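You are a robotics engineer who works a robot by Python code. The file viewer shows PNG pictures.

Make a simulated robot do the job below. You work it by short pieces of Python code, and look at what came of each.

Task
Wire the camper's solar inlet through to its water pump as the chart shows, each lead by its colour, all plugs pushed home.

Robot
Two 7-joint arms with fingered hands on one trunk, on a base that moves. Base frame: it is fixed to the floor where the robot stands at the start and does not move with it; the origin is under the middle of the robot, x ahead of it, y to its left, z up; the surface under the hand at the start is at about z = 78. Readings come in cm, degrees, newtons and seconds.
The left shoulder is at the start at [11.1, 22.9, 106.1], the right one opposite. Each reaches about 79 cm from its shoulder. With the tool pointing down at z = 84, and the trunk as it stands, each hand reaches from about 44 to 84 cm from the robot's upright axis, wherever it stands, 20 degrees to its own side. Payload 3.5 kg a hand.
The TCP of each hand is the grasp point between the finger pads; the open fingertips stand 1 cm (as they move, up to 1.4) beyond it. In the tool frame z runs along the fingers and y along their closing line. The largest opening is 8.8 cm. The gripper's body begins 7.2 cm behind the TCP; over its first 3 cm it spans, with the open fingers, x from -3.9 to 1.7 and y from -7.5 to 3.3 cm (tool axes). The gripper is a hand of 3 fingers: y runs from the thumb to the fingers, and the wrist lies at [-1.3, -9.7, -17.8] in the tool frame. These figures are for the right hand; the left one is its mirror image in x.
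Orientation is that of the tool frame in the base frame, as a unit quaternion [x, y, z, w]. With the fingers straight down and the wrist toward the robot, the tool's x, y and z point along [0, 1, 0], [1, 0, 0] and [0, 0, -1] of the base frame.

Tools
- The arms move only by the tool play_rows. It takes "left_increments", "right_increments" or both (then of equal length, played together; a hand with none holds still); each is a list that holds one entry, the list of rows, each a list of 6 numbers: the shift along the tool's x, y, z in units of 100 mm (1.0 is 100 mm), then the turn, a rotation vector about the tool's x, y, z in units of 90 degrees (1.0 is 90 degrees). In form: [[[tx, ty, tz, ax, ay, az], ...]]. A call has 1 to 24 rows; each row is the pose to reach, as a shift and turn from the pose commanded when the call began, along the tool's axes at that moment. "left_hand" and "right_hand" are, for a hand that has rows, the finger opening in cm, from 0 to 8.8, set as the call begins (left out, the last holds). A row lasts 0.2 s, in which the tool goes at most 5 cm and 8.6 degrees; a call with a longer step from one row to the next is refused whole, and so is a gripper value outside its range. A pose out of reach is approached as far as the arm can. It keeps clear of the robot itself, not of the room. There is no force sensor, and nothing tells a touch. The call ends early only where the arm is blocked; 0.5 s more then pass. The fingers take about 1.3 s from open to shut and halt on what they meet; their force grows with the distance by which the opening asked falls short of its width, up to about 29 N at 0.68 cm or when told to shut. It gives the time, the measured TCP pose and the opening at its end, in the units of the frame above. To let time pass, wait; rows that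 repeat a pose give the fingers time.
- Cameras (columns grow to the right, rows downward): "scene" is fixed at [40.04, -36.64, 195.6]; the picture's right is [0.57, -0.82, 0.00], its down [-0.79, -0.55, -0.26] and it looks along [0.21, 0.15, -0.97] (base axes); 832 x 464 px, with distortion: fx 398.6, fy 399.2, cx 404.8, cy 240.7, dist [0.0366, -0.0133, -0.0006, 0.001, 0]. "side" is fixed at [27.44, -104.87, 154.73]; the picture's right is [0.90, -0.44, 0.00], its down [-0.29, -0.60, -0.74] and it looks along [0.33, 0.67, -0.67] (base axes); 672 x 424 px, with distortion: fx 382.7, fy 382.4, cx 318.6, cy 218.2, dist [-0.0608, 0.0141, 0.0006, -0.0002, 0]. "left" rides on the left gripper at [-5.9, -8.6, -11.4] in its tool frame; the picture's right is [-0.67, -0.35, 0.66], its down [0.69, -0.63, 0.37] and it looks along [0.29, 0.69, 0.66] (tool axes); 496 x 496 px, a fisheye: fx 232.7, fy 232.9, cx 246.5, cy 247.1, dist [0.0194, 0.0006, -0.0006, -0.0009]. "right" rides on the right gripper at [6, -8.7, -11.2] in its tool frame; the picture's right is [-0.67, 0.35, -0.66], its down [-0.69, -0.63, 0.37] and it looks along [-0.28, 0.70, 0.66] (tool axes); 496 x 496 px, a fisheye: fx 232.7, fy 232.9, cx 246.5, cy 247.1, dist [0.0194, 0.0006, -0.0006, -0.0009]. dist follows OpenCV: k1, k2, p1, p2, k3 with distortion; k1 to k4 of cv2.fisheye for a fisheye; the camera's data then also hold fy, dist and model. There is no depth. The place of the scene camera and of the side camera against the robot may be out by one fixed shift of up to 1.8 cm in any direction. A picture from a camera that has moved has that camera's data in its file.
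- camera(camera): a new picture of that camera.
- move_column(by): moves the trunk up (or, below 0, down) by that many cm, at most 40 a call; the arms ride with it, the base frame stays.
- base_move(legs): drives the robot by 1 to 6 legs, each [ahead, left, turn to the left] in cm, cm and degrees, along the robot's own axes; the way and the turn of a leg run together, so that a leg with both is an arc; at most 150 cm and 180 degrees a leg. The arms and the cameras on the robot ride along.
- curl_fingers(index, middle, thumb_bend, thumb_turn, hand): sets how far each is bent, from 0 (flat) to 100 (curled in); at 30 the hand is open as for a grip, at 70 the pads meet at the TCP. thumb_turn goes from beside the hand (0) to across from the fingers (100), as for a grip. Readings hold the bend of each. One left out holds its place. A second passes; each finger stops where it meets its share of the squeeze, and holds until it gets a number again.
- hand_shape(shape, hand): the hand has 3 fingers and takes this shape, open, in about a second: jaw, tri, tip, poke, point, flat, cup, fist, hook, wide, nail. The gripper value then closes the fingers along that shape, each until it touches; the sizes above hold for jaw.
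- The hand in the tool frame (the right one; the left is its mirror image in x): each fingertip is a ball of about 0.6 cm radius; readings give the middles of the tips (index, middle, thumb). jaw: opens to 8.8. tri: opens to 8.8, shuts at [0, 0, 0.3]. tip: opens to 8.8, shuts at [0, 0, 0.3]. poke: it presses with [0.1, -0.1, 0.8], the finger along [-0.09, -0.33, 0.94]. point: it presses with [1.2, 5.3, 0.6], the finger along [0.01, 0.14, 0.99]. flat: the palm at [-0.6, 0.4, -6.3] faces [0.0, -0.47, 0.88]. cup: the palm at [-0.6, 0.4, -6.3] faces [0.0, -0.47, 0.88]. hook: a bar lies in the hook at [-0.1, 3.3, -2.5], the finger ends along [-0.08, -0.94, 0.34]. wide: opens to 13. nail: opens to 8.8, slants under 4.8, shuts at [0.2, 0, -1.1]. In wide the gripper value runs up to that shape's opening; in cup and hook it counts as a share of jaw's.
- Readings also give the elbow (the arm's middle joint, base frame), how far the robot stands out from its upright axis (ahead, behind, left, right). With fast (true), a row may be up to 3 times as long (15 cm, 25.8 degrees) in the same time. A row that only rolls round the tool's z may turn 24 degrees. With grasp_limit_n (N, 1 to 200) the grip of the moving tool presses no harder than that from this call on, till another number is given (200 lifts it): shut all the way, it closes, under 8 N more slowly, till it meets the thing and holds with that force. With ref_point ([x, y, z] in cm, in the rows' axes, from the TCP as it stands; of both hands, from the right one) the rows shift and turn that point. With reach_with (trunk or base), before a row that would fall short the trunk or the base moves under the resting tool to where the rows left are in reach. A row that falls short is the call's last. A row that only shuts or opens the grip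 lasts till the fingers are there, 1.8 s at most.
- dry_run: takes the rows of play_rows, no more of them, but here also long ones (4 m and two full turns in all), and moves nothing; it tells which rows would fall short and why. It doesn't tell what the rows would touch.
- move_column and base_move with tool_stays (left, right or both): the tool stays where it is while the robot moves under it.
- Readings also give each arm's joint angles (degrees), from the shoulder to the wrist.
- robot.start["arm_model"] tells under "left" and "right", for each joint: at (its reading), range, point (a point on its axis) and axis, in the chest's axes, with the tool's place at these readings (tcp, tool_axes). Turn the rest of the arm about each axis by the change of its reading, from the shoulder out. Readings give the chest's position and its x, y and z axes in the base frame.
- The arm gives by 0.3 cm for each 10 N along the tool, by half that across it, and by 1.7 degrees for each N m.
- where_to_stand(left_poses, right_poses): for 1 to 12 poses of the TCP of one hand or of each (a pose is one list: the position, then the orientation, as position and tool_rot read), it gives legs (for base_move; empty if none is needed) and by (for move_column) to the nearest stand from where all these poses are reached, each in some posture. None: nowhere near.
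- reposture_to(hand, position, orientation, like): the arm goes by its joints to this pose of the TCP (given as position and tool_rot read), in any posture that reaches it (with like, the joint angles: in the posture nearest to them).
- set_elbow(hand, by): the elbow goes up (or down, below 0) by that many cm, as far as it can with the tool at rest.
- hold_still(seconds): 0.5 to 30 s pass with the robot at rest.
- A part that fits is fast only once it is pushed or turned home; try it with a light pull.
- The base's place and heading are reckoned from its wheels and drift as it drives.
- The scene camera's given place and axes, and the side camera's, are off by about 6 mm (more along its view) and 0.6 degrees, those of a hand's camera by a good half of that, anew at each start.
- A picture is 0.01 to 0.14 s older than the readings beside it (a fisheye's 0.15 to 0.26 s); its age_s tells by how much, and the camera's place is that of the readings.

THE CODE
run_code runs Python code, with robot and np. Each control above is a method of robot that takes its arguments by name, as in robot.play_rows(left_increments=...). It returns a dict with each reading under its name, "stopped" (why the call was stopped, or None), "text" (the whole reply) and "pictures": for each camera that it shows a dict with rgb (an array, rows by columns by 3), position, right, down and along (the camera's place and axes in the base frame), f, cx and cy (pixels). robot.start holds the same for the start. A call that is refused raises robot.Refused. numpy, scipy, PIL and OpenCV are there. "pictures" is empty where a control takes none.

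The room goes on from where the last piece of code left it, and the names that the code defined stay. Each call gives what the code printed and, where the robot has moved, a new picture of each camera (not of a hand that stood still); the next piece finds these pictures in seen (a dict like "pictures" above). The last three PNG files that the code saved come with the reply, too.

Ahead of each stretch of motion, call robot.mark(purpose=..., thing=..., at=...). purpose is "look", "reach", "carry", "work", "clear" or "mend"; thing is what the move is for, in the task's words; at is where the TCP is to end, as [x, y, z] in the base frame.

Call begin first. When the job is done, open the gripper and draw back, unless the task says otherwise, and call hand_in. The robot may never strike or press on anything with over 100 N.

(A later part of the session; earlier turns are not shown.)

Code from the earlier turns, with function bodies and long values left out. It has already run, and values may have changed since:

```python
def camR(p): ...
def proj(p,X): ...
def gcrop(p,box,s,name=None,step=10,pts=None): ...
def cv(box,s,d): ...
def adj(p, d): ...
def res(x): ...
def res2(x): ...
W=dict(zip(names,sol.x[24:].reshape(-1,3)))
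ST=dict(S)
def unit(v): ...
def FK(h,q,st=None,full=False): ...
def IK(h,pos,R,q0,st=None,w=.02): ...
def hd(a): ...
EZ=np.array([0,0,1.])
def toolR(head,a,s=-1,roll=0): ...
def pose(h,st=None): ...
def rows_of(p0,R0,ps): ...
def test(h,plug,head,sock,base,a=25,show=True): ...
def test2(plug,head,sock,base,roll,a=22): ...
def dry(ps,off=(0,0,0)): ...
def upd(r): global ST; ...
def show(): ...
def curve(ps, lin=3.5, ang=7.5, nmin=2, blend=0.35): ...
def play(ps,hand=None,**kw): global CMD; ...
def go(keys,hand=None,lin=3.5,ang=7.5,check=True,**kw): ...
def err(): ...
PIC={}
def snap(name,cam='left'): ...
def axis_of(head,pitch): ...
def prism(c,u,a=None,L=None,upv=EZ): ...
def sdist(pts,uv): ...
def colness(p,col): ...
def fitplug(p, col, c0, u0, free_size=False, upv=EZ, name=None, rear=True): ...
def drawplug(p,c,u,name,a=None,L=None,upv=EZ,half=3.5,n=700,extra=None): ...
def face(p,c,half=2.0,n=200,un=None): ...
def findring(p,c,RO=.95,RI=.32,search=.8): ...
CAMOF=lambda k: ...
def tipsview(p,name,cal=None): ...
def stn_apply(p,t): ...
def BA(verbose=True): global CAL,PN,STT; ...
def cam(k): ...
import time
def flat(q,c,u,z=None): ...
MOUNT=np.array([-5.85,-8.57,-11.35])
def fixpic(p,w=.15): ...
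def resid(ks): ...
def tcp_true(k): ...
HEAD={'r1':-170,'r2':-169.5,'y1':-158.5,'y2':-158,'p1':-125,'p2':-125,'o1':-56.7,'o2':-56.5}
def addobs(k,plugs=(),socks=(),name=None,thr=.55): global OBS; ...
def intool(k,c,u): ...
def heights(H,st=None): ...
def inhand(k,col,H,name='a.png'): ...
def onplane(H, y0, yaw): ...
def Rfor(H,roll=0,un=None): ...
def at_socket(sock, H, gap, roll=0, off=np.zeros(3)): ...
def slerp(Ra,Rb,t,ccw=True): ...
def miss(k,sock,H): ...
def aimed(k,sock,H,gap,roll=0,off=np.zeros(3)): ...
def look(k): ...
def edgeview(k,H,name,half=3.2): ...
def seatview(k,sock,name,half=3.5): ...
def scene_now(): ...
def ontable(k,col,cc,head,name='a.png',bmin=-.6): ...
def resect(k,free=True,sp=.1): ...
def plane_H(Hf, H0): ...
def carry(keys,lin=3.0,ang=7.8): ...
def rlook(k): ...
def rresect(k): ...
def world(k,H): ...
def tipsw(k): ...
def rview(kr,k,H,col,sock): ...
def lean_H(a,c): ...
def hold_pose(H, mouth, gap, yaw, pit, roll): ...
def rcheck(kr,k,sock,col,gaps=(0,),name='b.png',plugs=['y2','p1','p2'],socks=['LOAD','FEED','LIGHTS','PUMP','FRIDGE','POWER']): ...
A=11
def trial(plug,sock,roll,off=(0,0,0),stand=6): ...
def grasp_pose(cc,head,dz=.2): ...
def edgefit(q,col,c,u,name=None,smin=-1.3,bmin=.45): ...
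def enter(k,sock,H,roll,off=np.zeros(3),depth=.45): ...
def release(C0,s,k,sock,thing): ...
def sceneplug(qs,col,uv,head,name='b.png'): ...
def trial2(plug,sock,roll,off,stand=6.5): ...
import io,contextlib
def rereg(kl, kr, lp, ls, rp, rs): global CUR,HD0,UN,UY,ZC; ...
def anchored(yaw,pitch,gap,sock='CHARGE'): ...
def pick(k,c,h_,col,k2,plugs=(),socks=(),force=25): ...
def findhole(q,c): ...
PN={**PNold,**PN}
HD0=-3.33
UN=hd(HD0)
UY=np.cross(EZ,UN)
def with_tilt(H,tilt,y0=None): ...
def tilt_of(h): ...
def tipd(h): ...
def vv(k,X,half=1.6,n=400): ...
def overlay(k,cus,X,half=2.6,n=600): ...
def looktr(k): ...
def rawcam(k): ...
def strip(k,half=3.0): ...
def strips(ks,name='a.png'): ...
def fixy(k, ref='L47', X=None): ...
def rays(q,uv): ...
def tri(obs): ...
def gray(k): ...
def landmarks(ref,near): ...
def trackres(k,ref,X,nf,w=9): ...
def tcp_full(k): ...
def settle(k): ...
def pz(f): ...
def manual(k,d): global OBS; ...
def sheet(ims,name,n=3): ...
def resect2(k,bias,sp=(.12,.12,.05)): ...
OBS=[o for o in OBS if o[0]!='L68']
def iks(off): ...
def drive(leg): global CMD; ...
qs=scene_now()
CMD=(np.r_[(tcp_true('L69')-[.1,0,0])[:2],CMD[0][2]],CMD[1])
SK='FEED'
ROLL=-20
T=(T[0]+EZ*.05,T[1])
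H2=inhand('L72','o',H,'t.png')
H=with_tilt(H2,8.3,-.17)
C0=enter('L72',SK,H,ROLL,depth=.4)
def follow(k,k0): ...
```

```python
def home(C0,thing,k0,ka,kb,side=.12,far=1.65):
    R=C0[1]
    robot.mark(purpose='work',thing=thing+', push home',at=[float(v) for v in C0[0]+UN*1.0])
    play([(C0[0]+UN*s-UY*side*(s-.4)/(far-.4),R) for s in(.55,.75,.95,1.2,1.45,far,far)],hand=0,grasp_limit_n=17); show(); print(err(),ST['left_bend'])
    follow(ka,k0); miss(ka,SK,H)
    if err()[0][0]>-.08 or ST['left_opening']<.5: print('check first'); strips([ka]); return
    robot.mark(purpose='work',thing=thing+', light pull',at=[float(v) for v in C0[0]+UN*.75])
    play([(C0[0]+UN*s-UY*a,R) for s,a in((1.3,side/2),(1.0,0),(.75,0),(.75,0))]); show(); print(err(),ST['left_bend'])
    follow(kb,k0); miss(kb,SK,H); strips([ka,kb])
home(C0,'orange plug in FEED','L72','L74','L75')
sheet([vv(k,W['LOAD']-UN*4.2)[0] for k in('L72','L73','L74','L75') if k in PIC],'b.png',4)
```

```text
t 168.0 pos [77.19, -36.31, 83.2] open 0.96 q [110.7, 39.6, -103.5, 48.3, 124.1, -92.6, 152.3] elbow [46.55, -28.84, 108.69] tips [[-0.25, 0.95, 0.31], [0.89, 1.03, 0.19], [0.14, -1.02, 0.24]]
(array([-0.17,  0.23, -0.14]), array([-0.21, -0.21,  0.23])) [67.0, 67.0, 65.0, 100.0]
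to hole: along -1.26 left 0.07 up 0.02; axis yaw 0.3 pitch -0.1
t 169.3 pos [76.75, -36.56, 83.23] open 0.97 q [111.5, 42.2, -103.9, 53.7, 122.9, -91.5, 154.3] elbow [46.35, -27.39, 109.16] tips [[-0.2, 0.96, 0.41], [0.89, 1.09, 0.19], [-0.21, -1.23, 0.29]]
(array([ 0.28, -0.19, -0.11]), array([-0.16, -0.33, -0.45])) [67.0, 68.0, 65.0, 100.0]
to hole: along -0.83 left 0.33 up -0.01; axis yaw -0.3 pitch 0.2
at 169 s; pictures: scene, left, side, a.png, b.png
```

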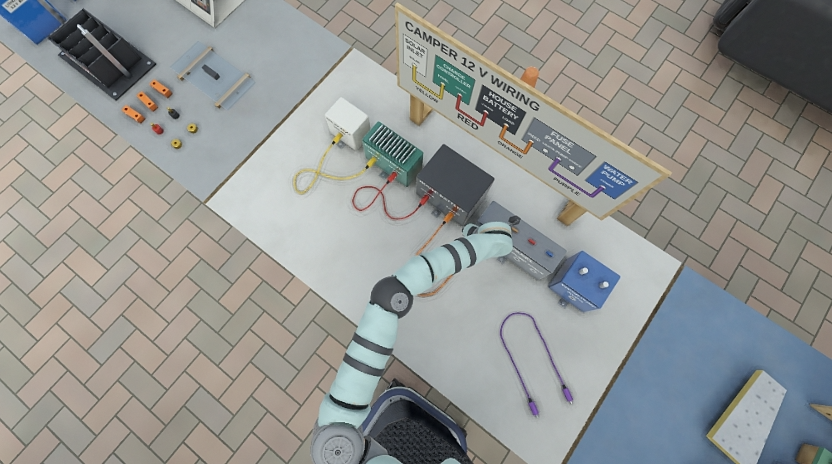

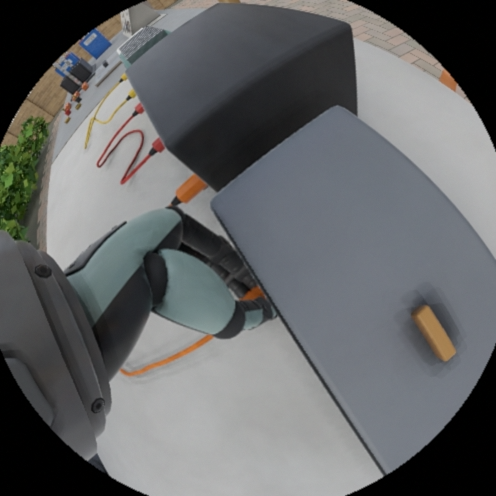

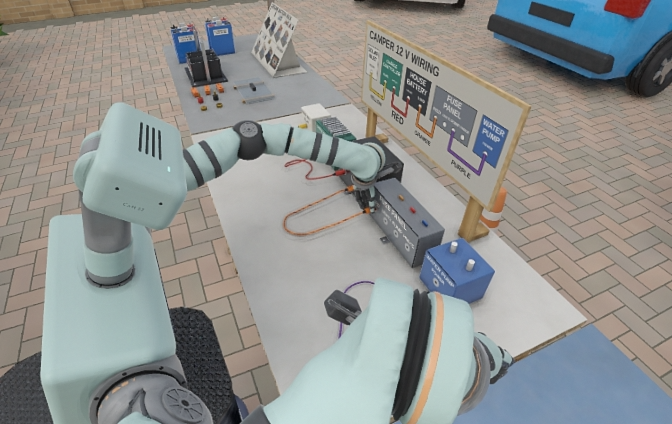

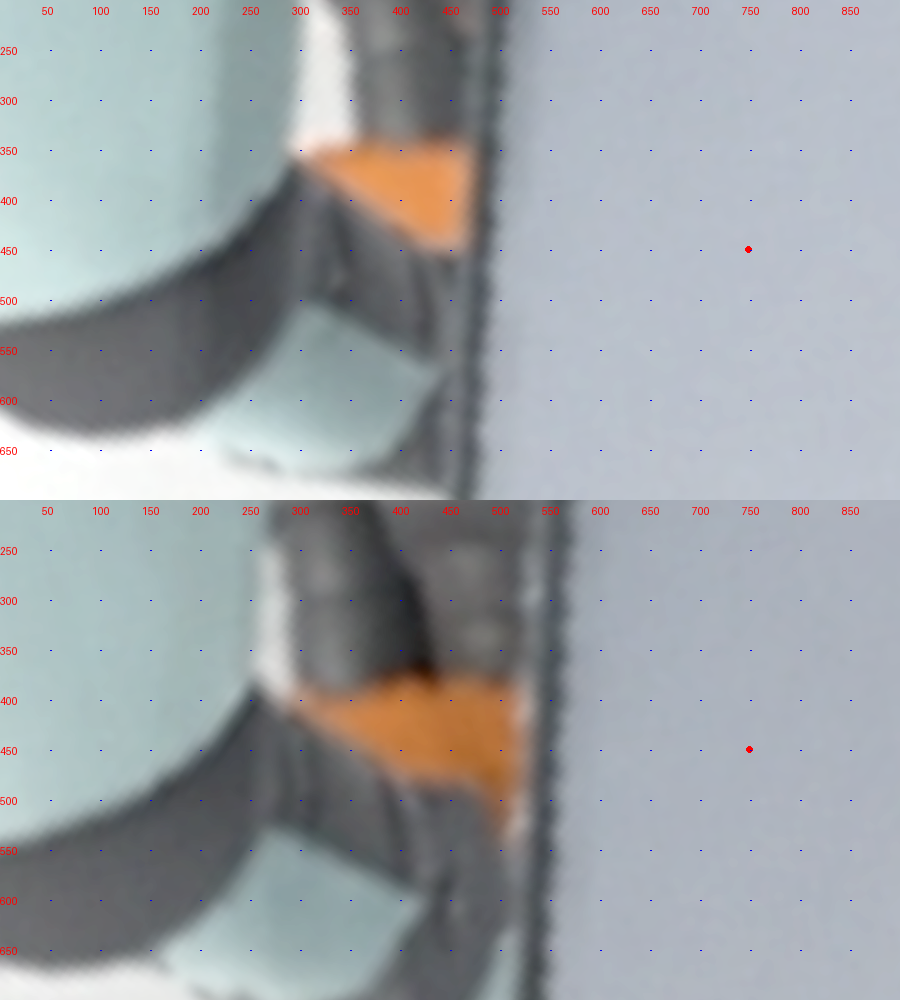

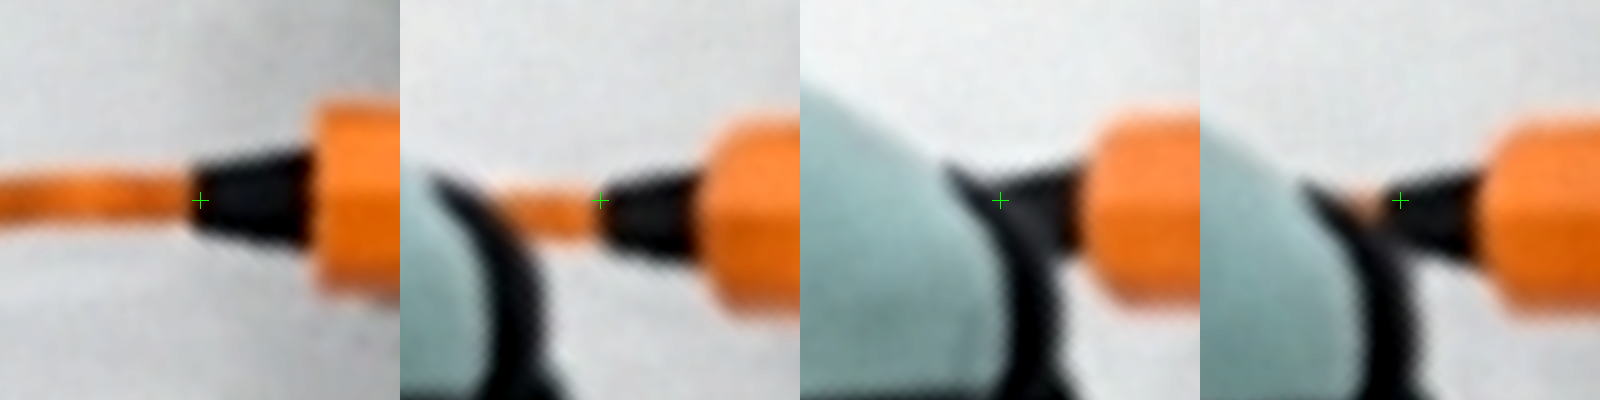

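```python
def letgo(C0,thing,k,socks=()):
    R=C0[1]; Pn=C0[0]+UN*1.02; up=-R[:,2]; end=Pn+up*4.5-UN*7
    robot.mark(purpose='clear',thing=thing,at=[float(v) for v in end])
    play([(Pn,R)]*2,hand=3.0)
    go([(Pn+up*2-UN*1.0,R),(end,R)],lin=2.5); show(); print(err())
    time.sleep(.3); look(k)
    if socks: addobs(k,[],socks,'b.png')
    resect(k); seatview(k,SK,'a.png')
letgo(C0,'orange plug in FEED','L76',['LIGHTS','PUMP'])
```

```text
t 171.9 pos [69.18, -34.27, 87.43] open 2.87 q [121.2, 59.0, -108.7, 84.2, 123.2, -92.3, 167.2] elbow [42.15, -20.79, 114.95] tips [[-0.53, 2.07, 0.32], [0.94, 2.17, 0.29], [-0.1, -2.22, 0.29]]
(array([ 0.13,  0.17, -0.08]), array([-0.18, -0.29, -0.22]))
L76 LIGHTS 0.54 [-2.57 -2.  ]
L76 PUMP 0.65 [-2.17 -2.2 ]
L76 rms px 0.1 true-cmd [ 0.13 -0.06  0.05]
at 172 s; pictures: scene, left, side, b.png, a.png
```

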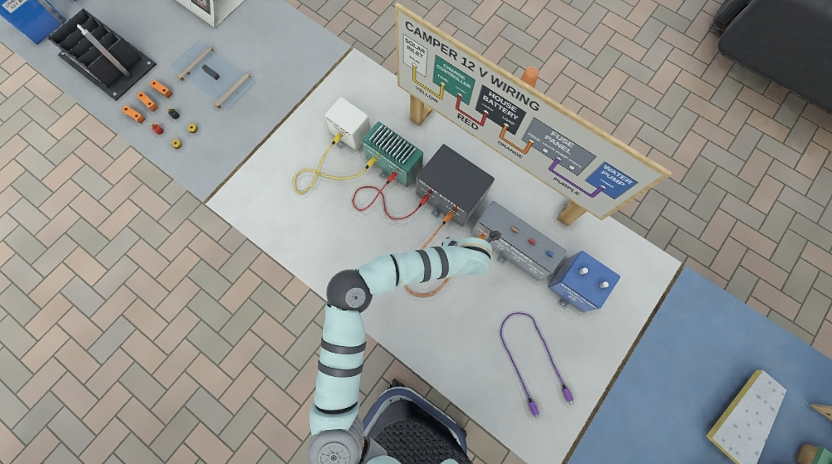

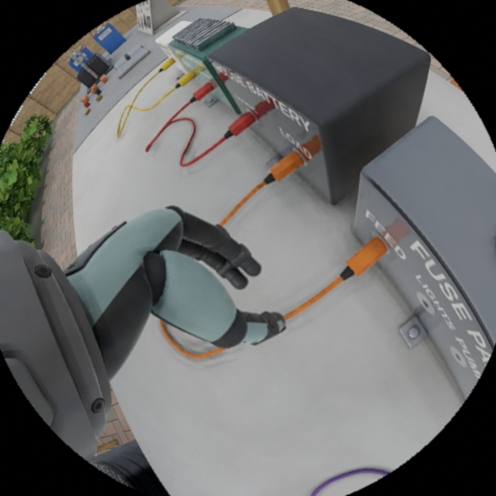

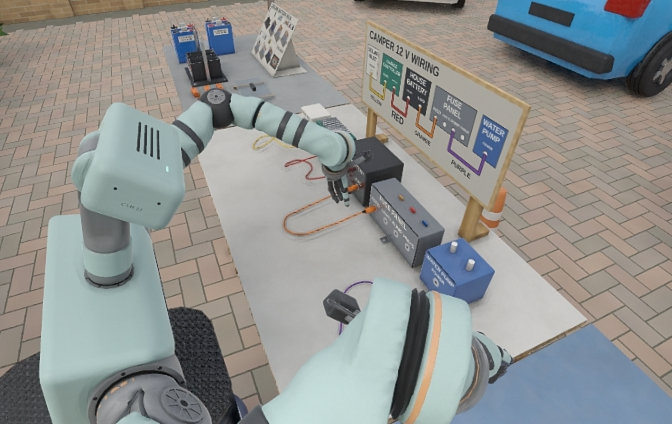

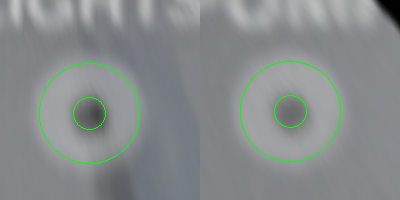

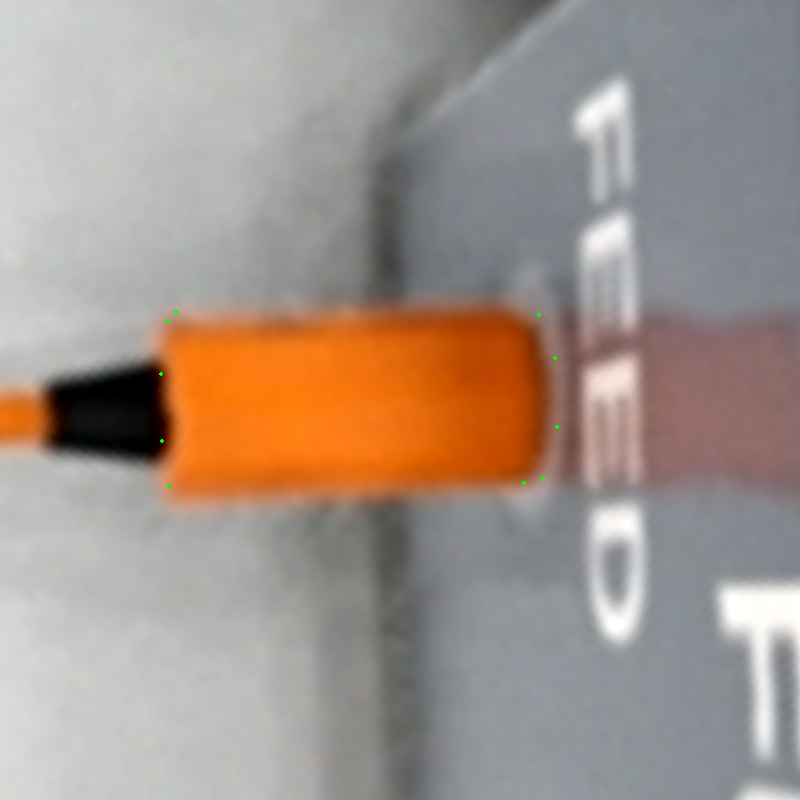

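```python
G=grasp_pose(W['p2c'],HEAD['p2']+1.5,dz=.15)
robot.mark(purpose='reach',thing='first plug of the purple lead',at=[float(v) for v in G[0]])
drive([-.3,-20,0])
time.sleep(.3); look('L77'); rlook('R77')
rereg('L77','R77',[],['PUMP','FRIDGE','POWER'],['p1','p2'],['PUMP','FRIDGE','POWER'])
rereg('L77','R77',[],['PUMP','FRIDGE','POWER'],['p1','p2'],['PUMP','FRIDGE','POWER'])
print(W['PUMP'],W['POWER'],W['p1c'],W['p2c'],HD0)
qs=scene_now(); print(proj(qs,[W['p1c'],W['p2c']])); c2,h2=sceneplug(qs,'p',(569,394),-125,'c.png')
```

```text
[  5.08 -57.42  -0.3 ] [  4.63 -77.57  -0.7 ] None
t 174.0 pos [68.88, -54.41, 87.45] open 2.87 q [121.2, 58.9, -108.7, 84.0, 123.3, -92.4, 167.1] elbow [41.85, -40.68, 115.42] tips [[-0.53, 2.07, 0.32], [0.94, 2.17, 0.29], [-0.1, -2.22, 0.29]]
(array([ 0.13,  0.4 , -0.06]), array([-0.17, -0.31,  0.06]))
Traceback (most recent call last):
  File "code128", line 5, in <module>
    rereg('L77','R77',[],['PUMP','FRIDGE','POWER'],['p1','p2'],['PUMP','FRIDGE','POWER'])
    ~~~~~^^^^^^^^^^^^^^^^^^^^^^^^^^^^^^^^^^^^^^^^^^^^^^^^^^^^^^^^^^^^^^^^^^^^^^^^^^^^^^^^
  File "code75", line 7, in rereg
    addobs(kl,lp,ls,'a.png'); addobs(kr,rp,rs,'b.png')
                              ~~~~~~^^^^^^^^^^^^^^^^^^
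  File "code24", line 8, in addobs
    c,u,a,L=fitplug(q,n[0],W[n+'c'],hd(HEAD[n]),free_size=True); OBS.append((k,n+'c',proj(q,c)[0],.35)); ims.append(drawplug(q,c,u,1,a,L,n=200))
            ~~~~~~~^^^^^^^^^^^^^^^^^^^^^^^^^^^^^^^^^^^^^^^^^^^^
  File "code15", line 32, in fitplug
    uv=uv[keep]; mm=m[uv[:,1],uv[:,0]]; top=np.percentile(mm[sd[keep]<0],60); bg=np.median(mm[sd[keep]>mar*.6])
                                            ~~~~~~~~~~~~~^^^^^^^^^^^^^^^^^^^
IndexError: index -1 is out of bounds for axis 0 with size 0
at 174 s; pictures: scene, right, left, side, a.png
```

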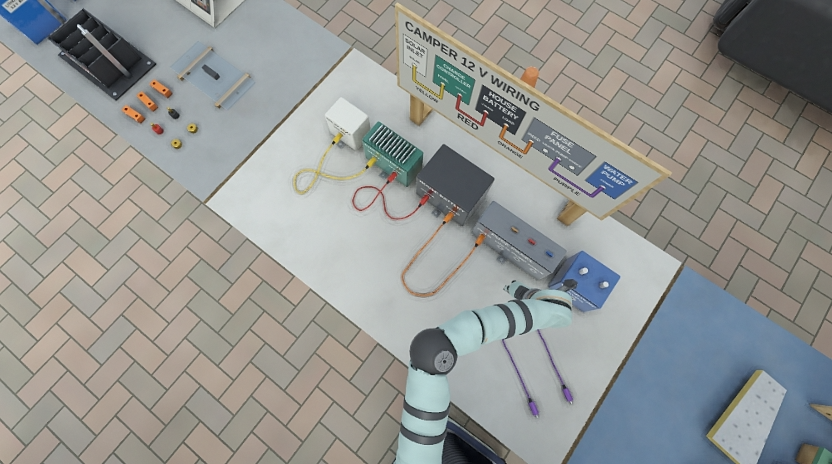

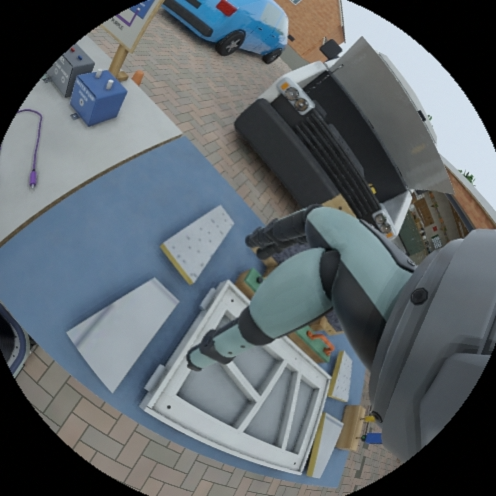

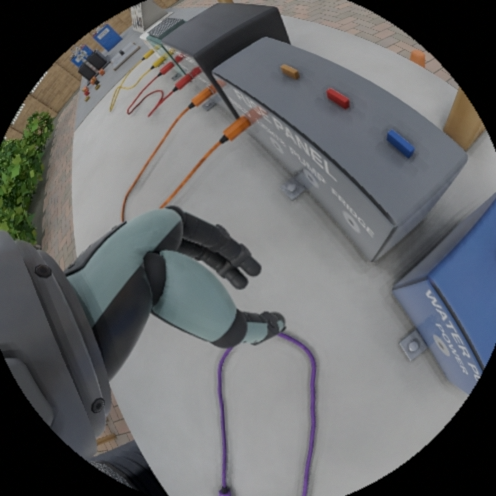

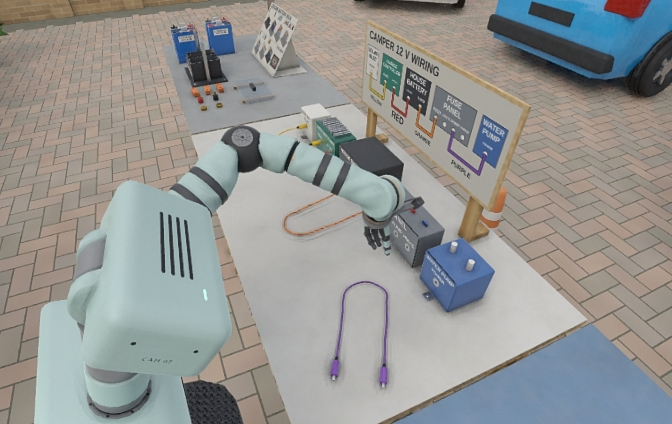

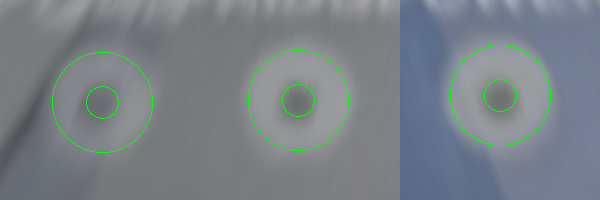

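```python
OBS=[o for o in OBS if o[0]!='R77']
rereg('L77','R77',[],['PUMP','FRIDGE','POWER'],['p2'],['POWER'])
print(W['PUMP'],W['POWER'],W['p1c'],W['p2c'],HD0)
CMD=(np.r_[(tcp_true('L77')-[.1,0,0])[:2],CMD[0][2]],CMD[1])
qs=scene_now(); c2,h2=sceneplug(qs,'p',(569,394),-125,'c.png'); print(W['p2c'],HEAD['p2'])
G=grasp_pose(W['p2c'],HEAD['p2']+1.5,dz=.15)
keys=[(np.array([61,-66,89.]),toolR(-62,A,roll=-8)),(G[0]+EZ*6,G[1]),(G[0]+EZ*1.4,G[1])]
robot.mark(purpose='reach',thing='first plug of the purple lead',at=[float(v) for v in G[0]])
go(keys,lin=4,ang=8); show(); print(err())
time.sleep(.3); look('L78')
```

```text
drift [-0.03 -0.02  0.09] rms 0.61 [-0.01 -0.03  0.01  0.02 -0.02 -0.01] [ 0.04  0.11  0.04 -0.04  0.03 -0.01]
[ 77.88 -48.31  83.05] [ 76.87 -66.24  83.  ] [ 46.55 -72.68  78.82] [ 54.64 -78.47  78.87] -3.2391725947264027
[ 54.68 -78.47  78.83] -125.55385881899089 0.7100782029777024 2.95652675675927
[ 54.64 -78.47  78.87] -124.89845320974891
t 178.1 pos [55.1, -78.33, 80.31] open 2.89 q [102.0, 51.8, -91.5, 116.5, 63.9, -51.8, 91.0] elbow [44.17, -41.98, 106.38] tips [[-0.53, 2.07, 0.32], [0.94, 2.17, 0.29], [-0.1, -2.22, 0.29]]
(array([ 0.15,  0.04, -0.11]), array([-0.33, -0.31, -0.01]))
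at 178 s; pictures: scene, left, side, a.png, b.png, c.png
```

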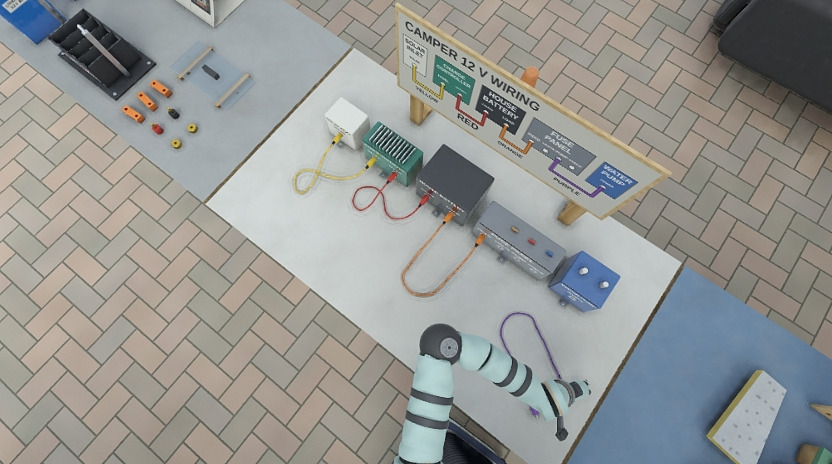

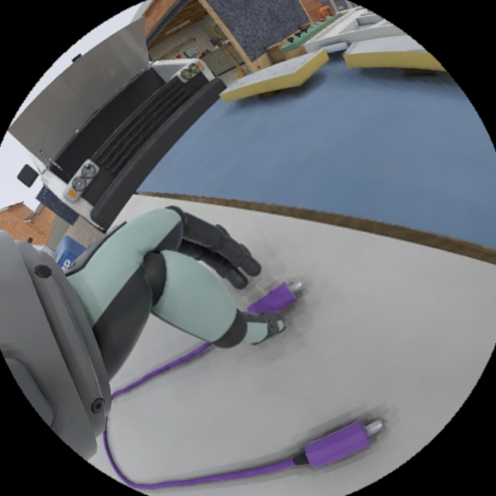

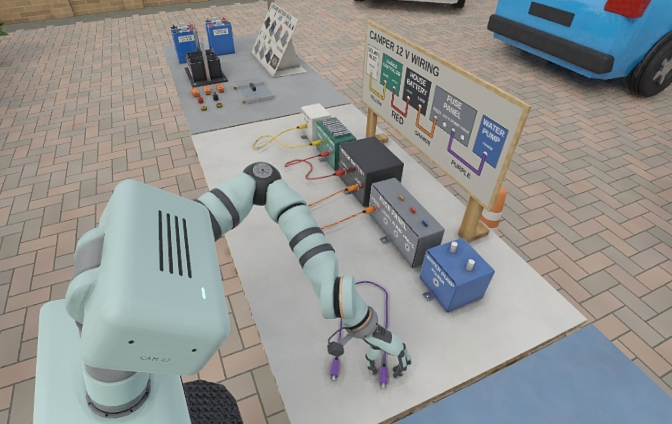

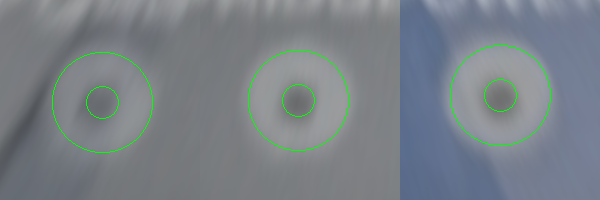

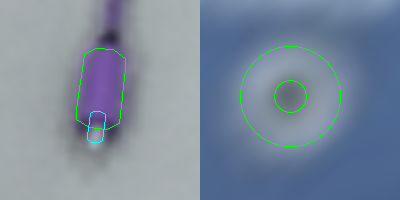

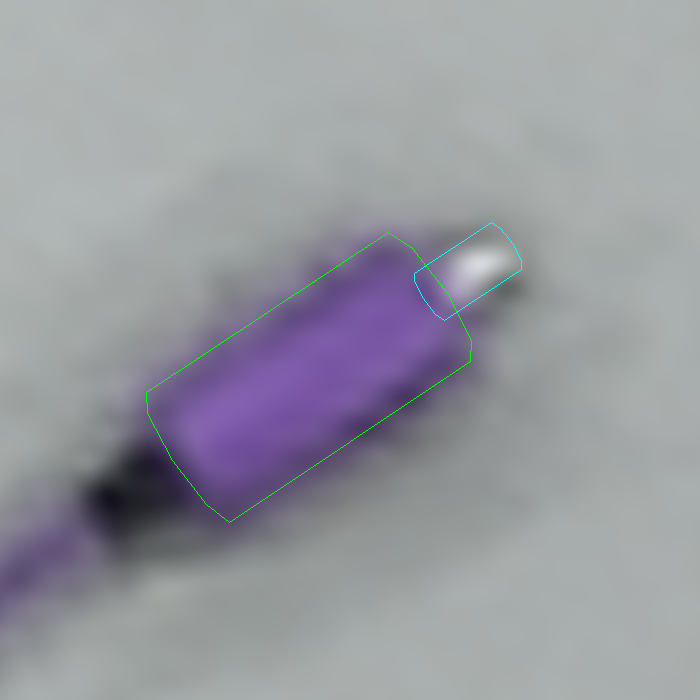

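```python
resect('L78'); c2,h2=ontable('L78','p',W['p2c'],HEAD['p2'],bmin=.15,name='b.png'); print(tcp_true('L78')-CMD[0])
assert np.linalg.norm(c2-W['p2c'])<.5 and abs(h2-HEAD['p2'])<4
H=pick('L78',c2-EZ*.06,h2,'p','L79',[],[],force=14)
edgeview('L79',H,'c.png',half=2.2)
```

```text
plug [ 54.65 -78.34  78.83] -125.0 half width 0.743
[ 0.03 -0.01 -0.06]
grasp cmd [ 54.92 -78.23  79.  ]
(array([0.06, 0.04, 0.06]), array([-0.33, -0.31,  0.08]))
t 180.5 pos [55.01, -78.17, 79.09] open 0.72 q [100.1, 51.4, -91.5, 116.0, 61.6, -51.6, 91.3] elbow [44.37, -41.88, 105.43] tips [[-0.47, 1.01, 0.39], [0.98, 1.14, 0.34], [-0.13, -1.13, 0.34]]
(array([ 0.09,  0.06, -0.01]), array([-0.23, -0.25,  0.08]))
plug [ 54.55 -78.36  78.83] -125.2 half width 0.747
on table, in tool (array([-0.27, -0.26,  0.3 ]), array([-0.98, -0.03,  0.19])) (array([-0.05, -0.28, -0.07]), array([ 0.17, -1.27, -0.1 ]))
at 180 s; pictures: scene, left, side, b.png, a.png, c.png
```

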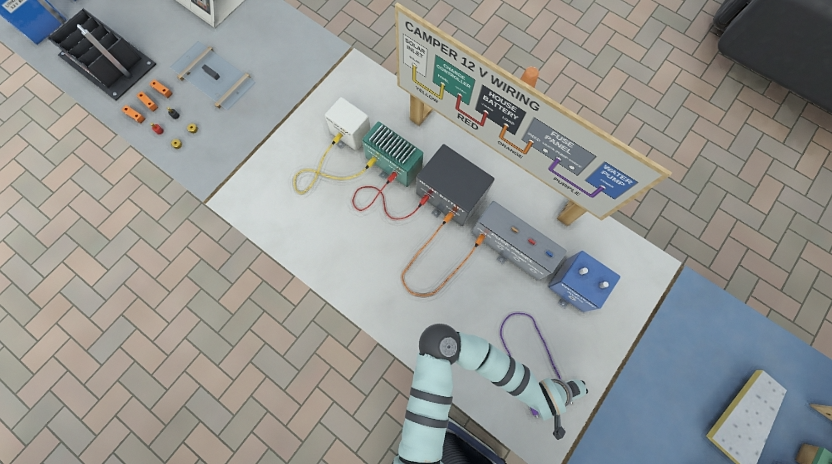

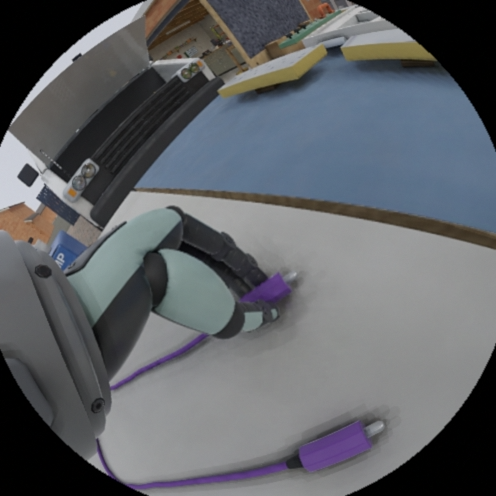

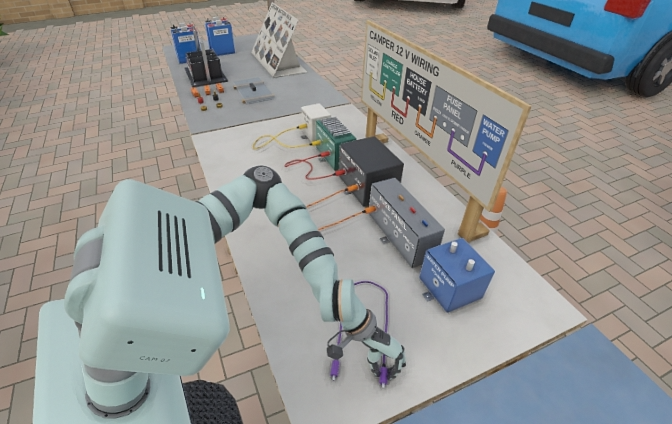

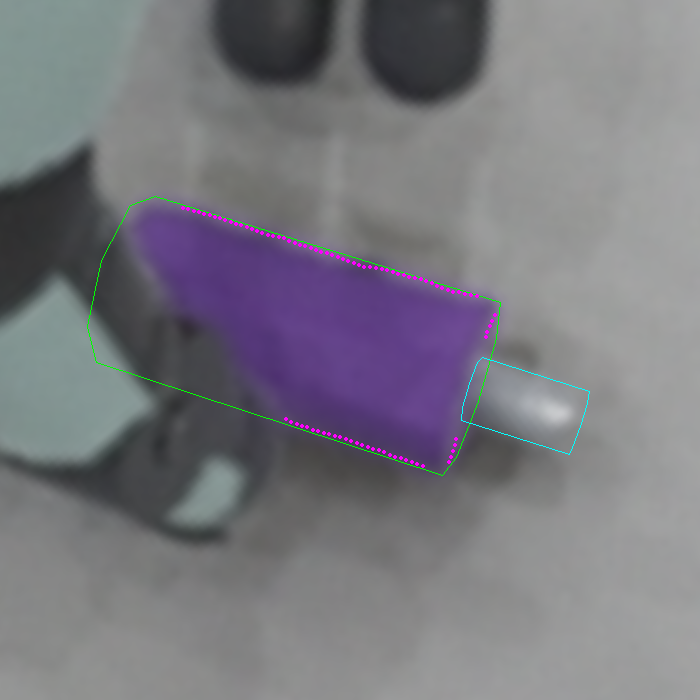

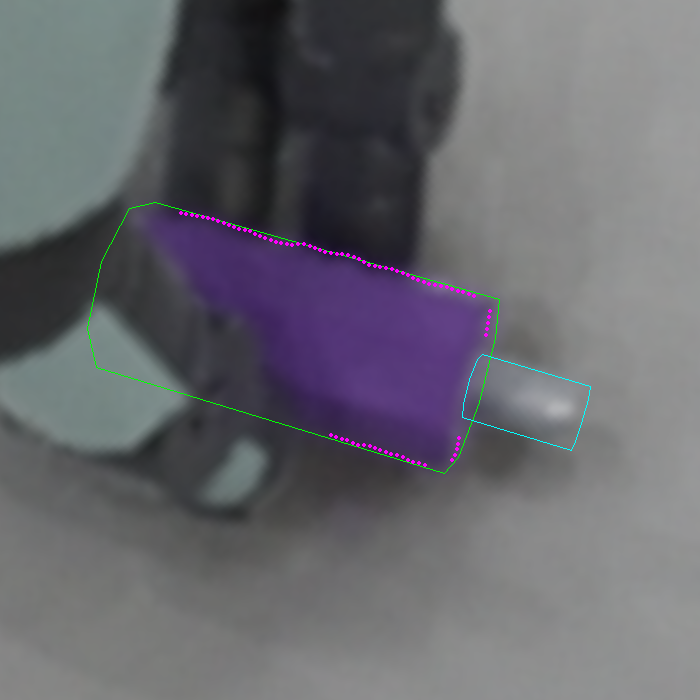

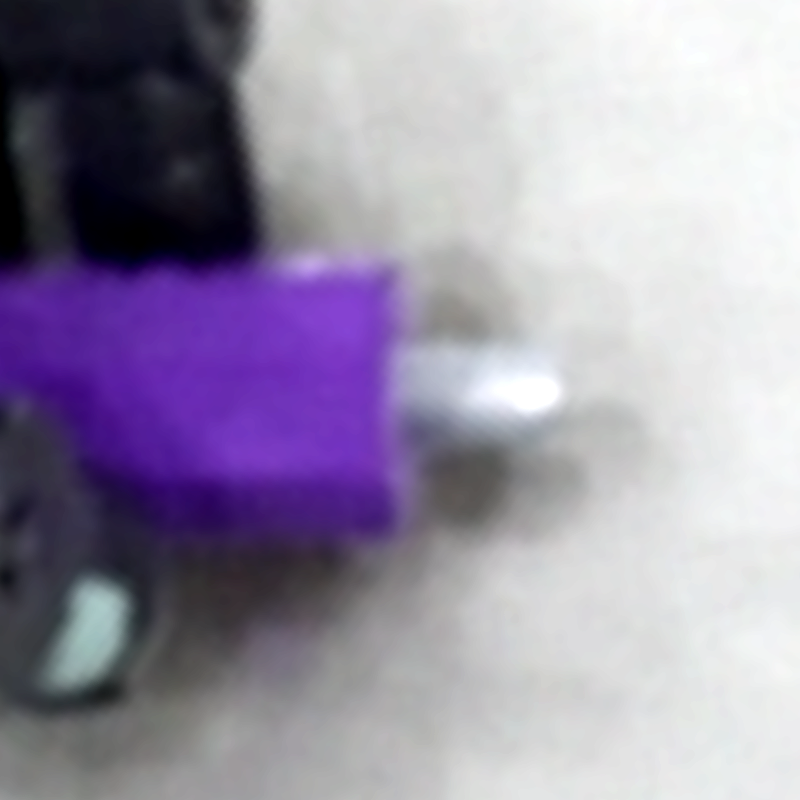

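```python
SK='PUMP'; ROLL=-15; Hp=H
T=at_socket(SK,H,6.5,ROLL); T=(T[0]+EZ*.05,T[1])
robot.mark(purpose='carry',thing='purple plug to the fuse panel PUMP socket',at=[float(v) for v in T[0]])
carry([(np.array([57.5,-75,85.]),toolR(-103,A,roll=-1)),(np.array([63.5,-62,86.5]),toolR(-54,A,roll=-8)),T],lin=3.2); show(); print(err())
time.sleep(.3); look('L80'); addobs('L80',[],['LIGHTS','PUMP','FRIDGE'],'b.png'); resect('L80')
H2=inhand('L80','p',H,'t.png'); print(H2,tilt_of(H2)); edgeview('L80',H2,'c.png',half=2.2)
```

```text
20 rows
t 185.1 pos [68.58, -47.52, 83.25] open 0.66 q [112.8, 64.5, -106.0, 85.5, 112.8, -91.9, 166.6] elbow [40.85, -37.26, 112.15] tips [[-0.47, 1.01, 0.39], [0.98, 1.14, 0.34], [-0.02, -1.12, 0.24]]
(array([ 0.05, -0.04, -0.02]), array([-0.25, -0.13,  0.11]))
L80 LIGHTS 0.7 [1.66 1.38]
L80 PUMP 0.71 [1.8  2.15]
L80 FRIDGE 0.69 [1.6  2.48]
L80 rms px 0.07 true-cmd [ 0.08  0.14 -0.  ]
half width 0.735
(array([-0.29, -0.21,  0.27]), array([-0.98, -0.02,  0.18])) 7.3356820342922155
at 185 s; pictures: scene, left, side, b.png, t.png, c.png
```

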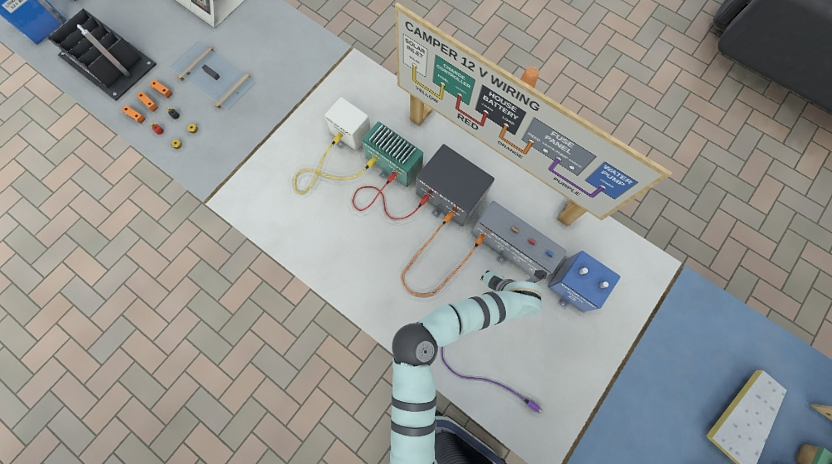

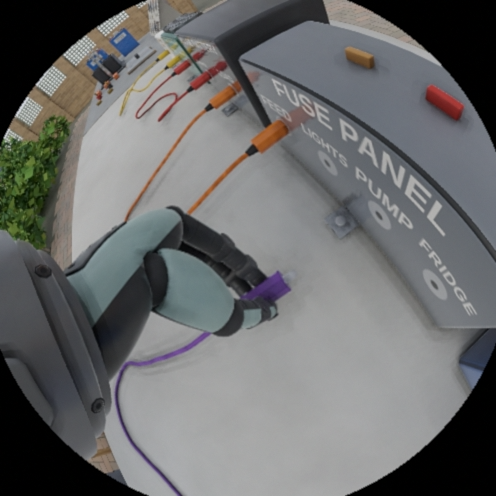

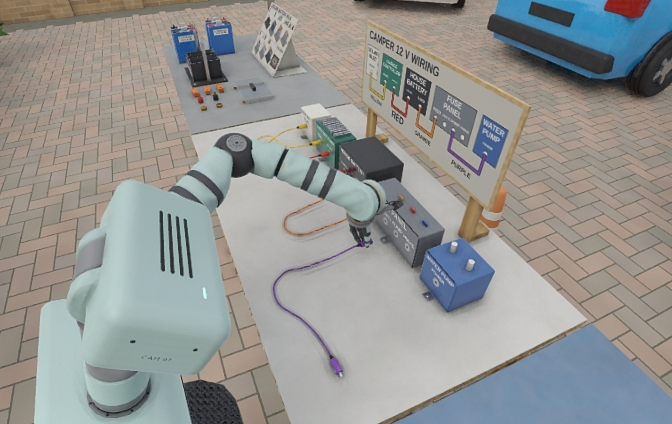

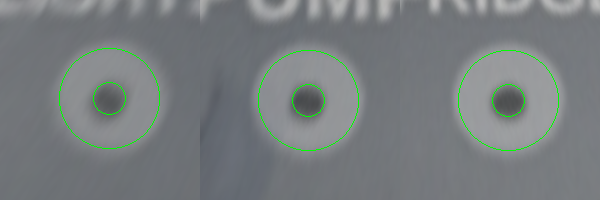

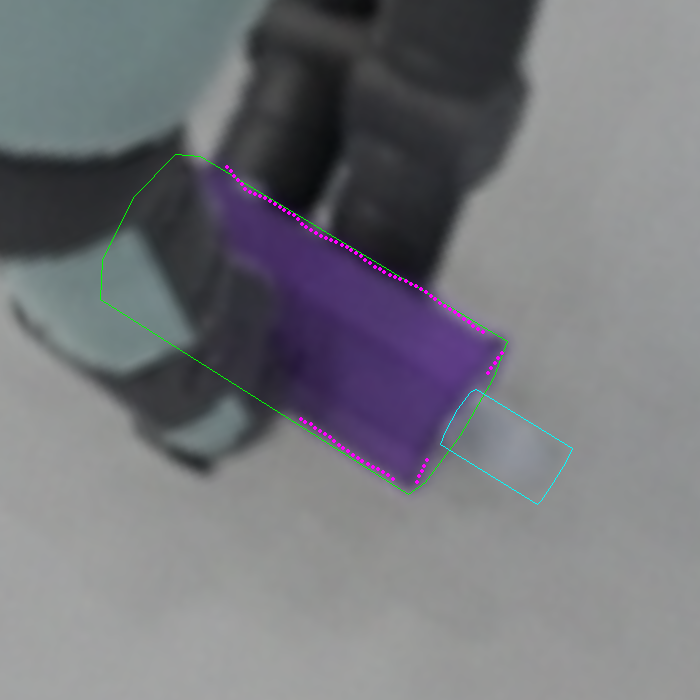

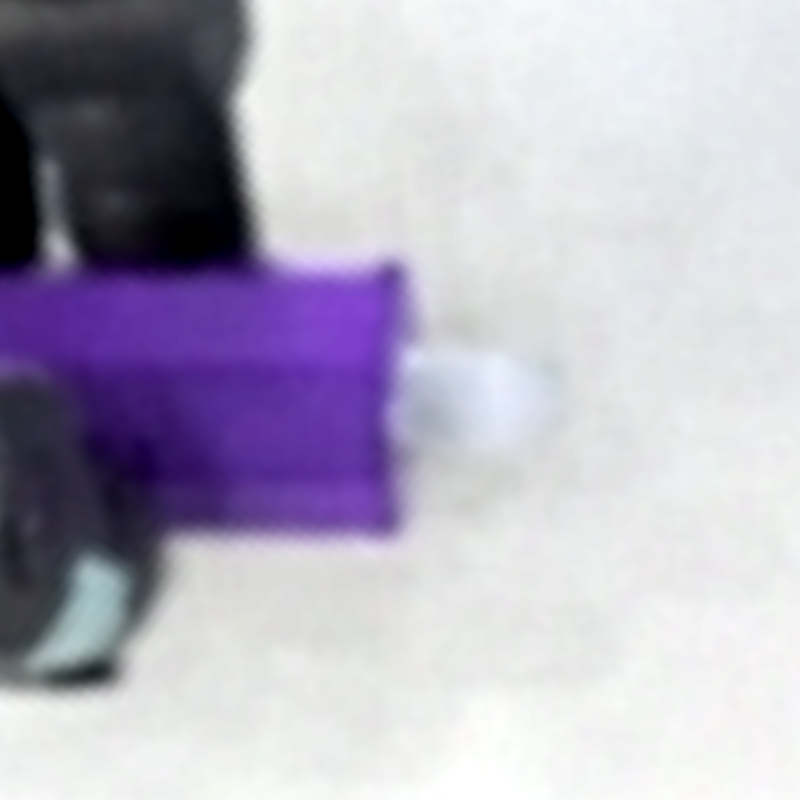

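```python
addobs('L80',[],['LIGHTS','PUMP','FRIDGE'],'b.png'); resect('L80')
H=with_tilt(H2,7.3,-.16); H=(H[0]-H[1]*.05,H[1]); print(H,tipd(H)); miss('L80',SK,H)
robot.mark(purpose='carry',thing='purple plug into the fuse panel PUMP socket',at=[float(v) for v in aimed('L80',SK,H,-.4,ROLL)[0]])
C0=enter('L80',SK,H,ROLL,depth=.42); print(C0[0],ST['left_bend'])
follow('L81','L80'); miss('L81',SK,H); strips(['L81'])
sheet([vv(k,W['FEED']-UN*4.2)[0] for k in('L80','L81')],'b.png',2)
```

```text
L80 LIGHTS 0.7 [ 0.13 -0.01]
L80 PUMP 0.71 [-0.03  0.13]
L80 FRIDGE 0.69 [-0.11  0.06]
L80 rms px 0.07 true-cmd [0.08 0.13 0.02]
(array([-0.21, -0.16,  0.33]), array([-0.98, -0.02,  0.18])) 14.756777529354032
to hole: along 6.49 left -0.27 up -0.02; axis yaw 1.1 pitch 0.3
t 187.3 pos [75.41, -47.97, 83.29] open 0.66 q [108.9, 51.7, -102.0, 59.8, 115.5, -92.7, 152.9] elbow [44.46, -42.75, 109.22] tips [[-0.37, 1.0, 0.42], [0.98, 1.14, 0.34], [-0.02, -1.12, 0.24]]
(array([-0.01,  0.11,  0.02]), array([-0.24, -0.25,  0.22]))
[ 75.   -48.06  83.27] [66.0, 66.0, 67.0, 100.0]
to hole: along -0.33 left -0.12 up -0.03; axis yaw 0.1 pitch 0.0
at 187 s; pictures: scene, left, side, a.png, b.png
```

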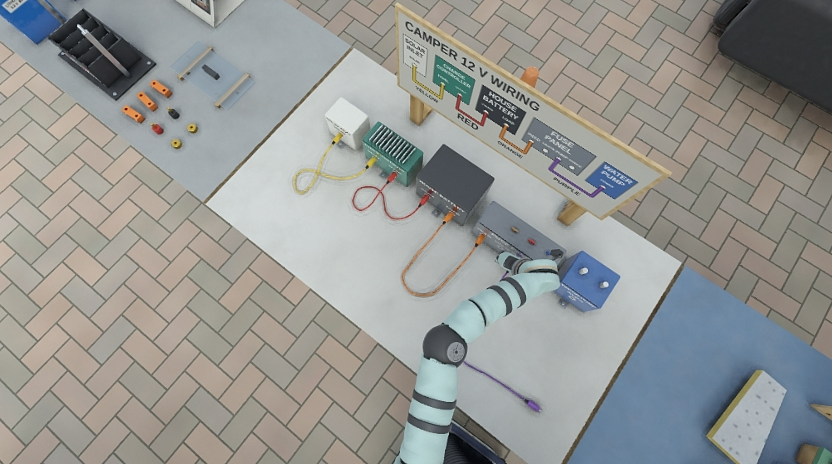

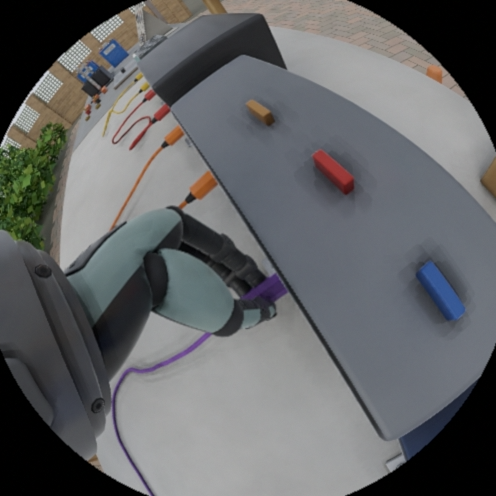

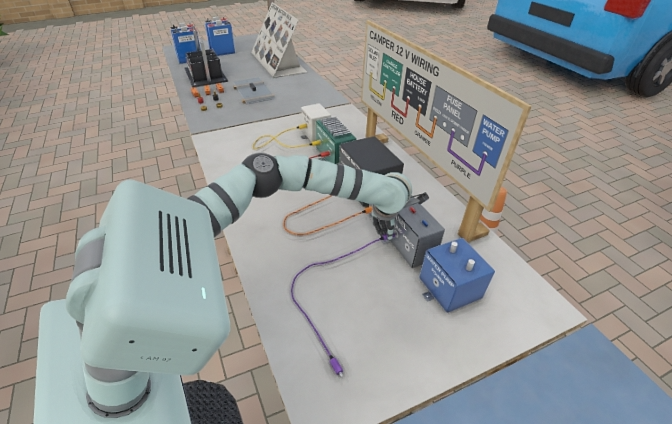

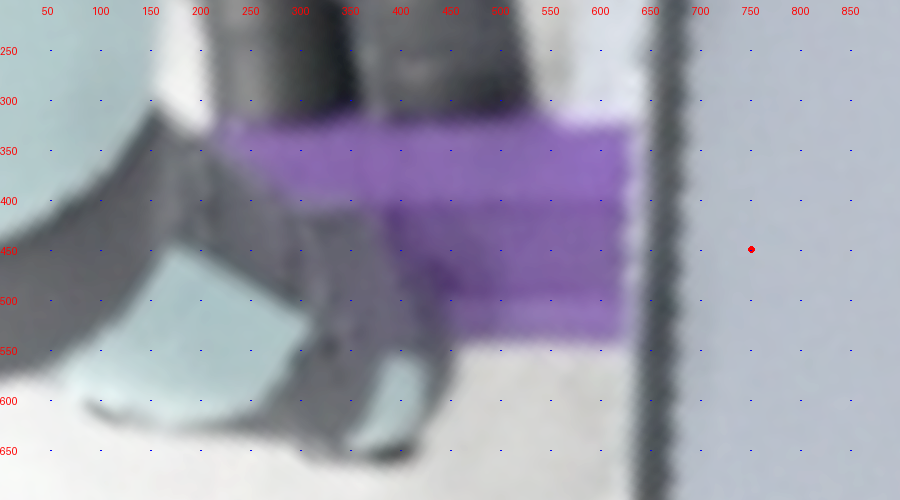

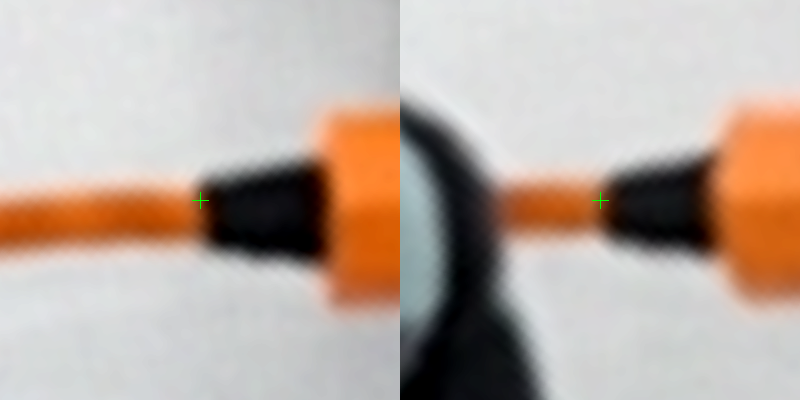

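```python
home(C0,'purple plug in PUMP','L80','L82','L83',side=.24)
sheet([vv(k,W['FEED']-UN*4.2)[0] for k in('L80','L81','L82','L83') if k in PIC],'b.png',4)
```

```text
t 189.1 pos [76.49, -48.52, 83.38] open 0.65 q [108.0, 48.5, -101.1, 53.5, 116.1, -93.1, 150.0] elbow [44.97, -43.99, 108.4] tips [[-0.37, 1.0, 0.42], [0.82, 1.02, 0.31], [-0.02, -1.12, 0.24]]
(array([-0.14, -0.13,  0.11]), array([-0.24, -0.25,  0.22])) [66.0, 67.0, 67.0, 100.0]
to hole: along -1.47 left 0.32 up -0.13; axis yaw 0.1 pitch 0.0
t 190.5 pos [75.87, -48.01, 83.21] open 0.52 q [108.5, 51.1, -101.5, 58.2, 115.4, -92.7, 152.0] elbow [44.25, -42.71, 108.84] tips [[-0.91, 0.76, 0.41], [0.82, 1.02, 0.31], [-0.41, -1.2, 0.32]]
(array([ 0.12,  0.09, -0.06]), array([-0.24, -0.36,  0.24])) [66.0, 67.0, 68.0, 99.0]
to hole: along -0.80 left -0.14 up 0.02; axis yaw 0.0 pitch 0.2
at 191 s; pictures: scene, left, side, a.png, b.png
```

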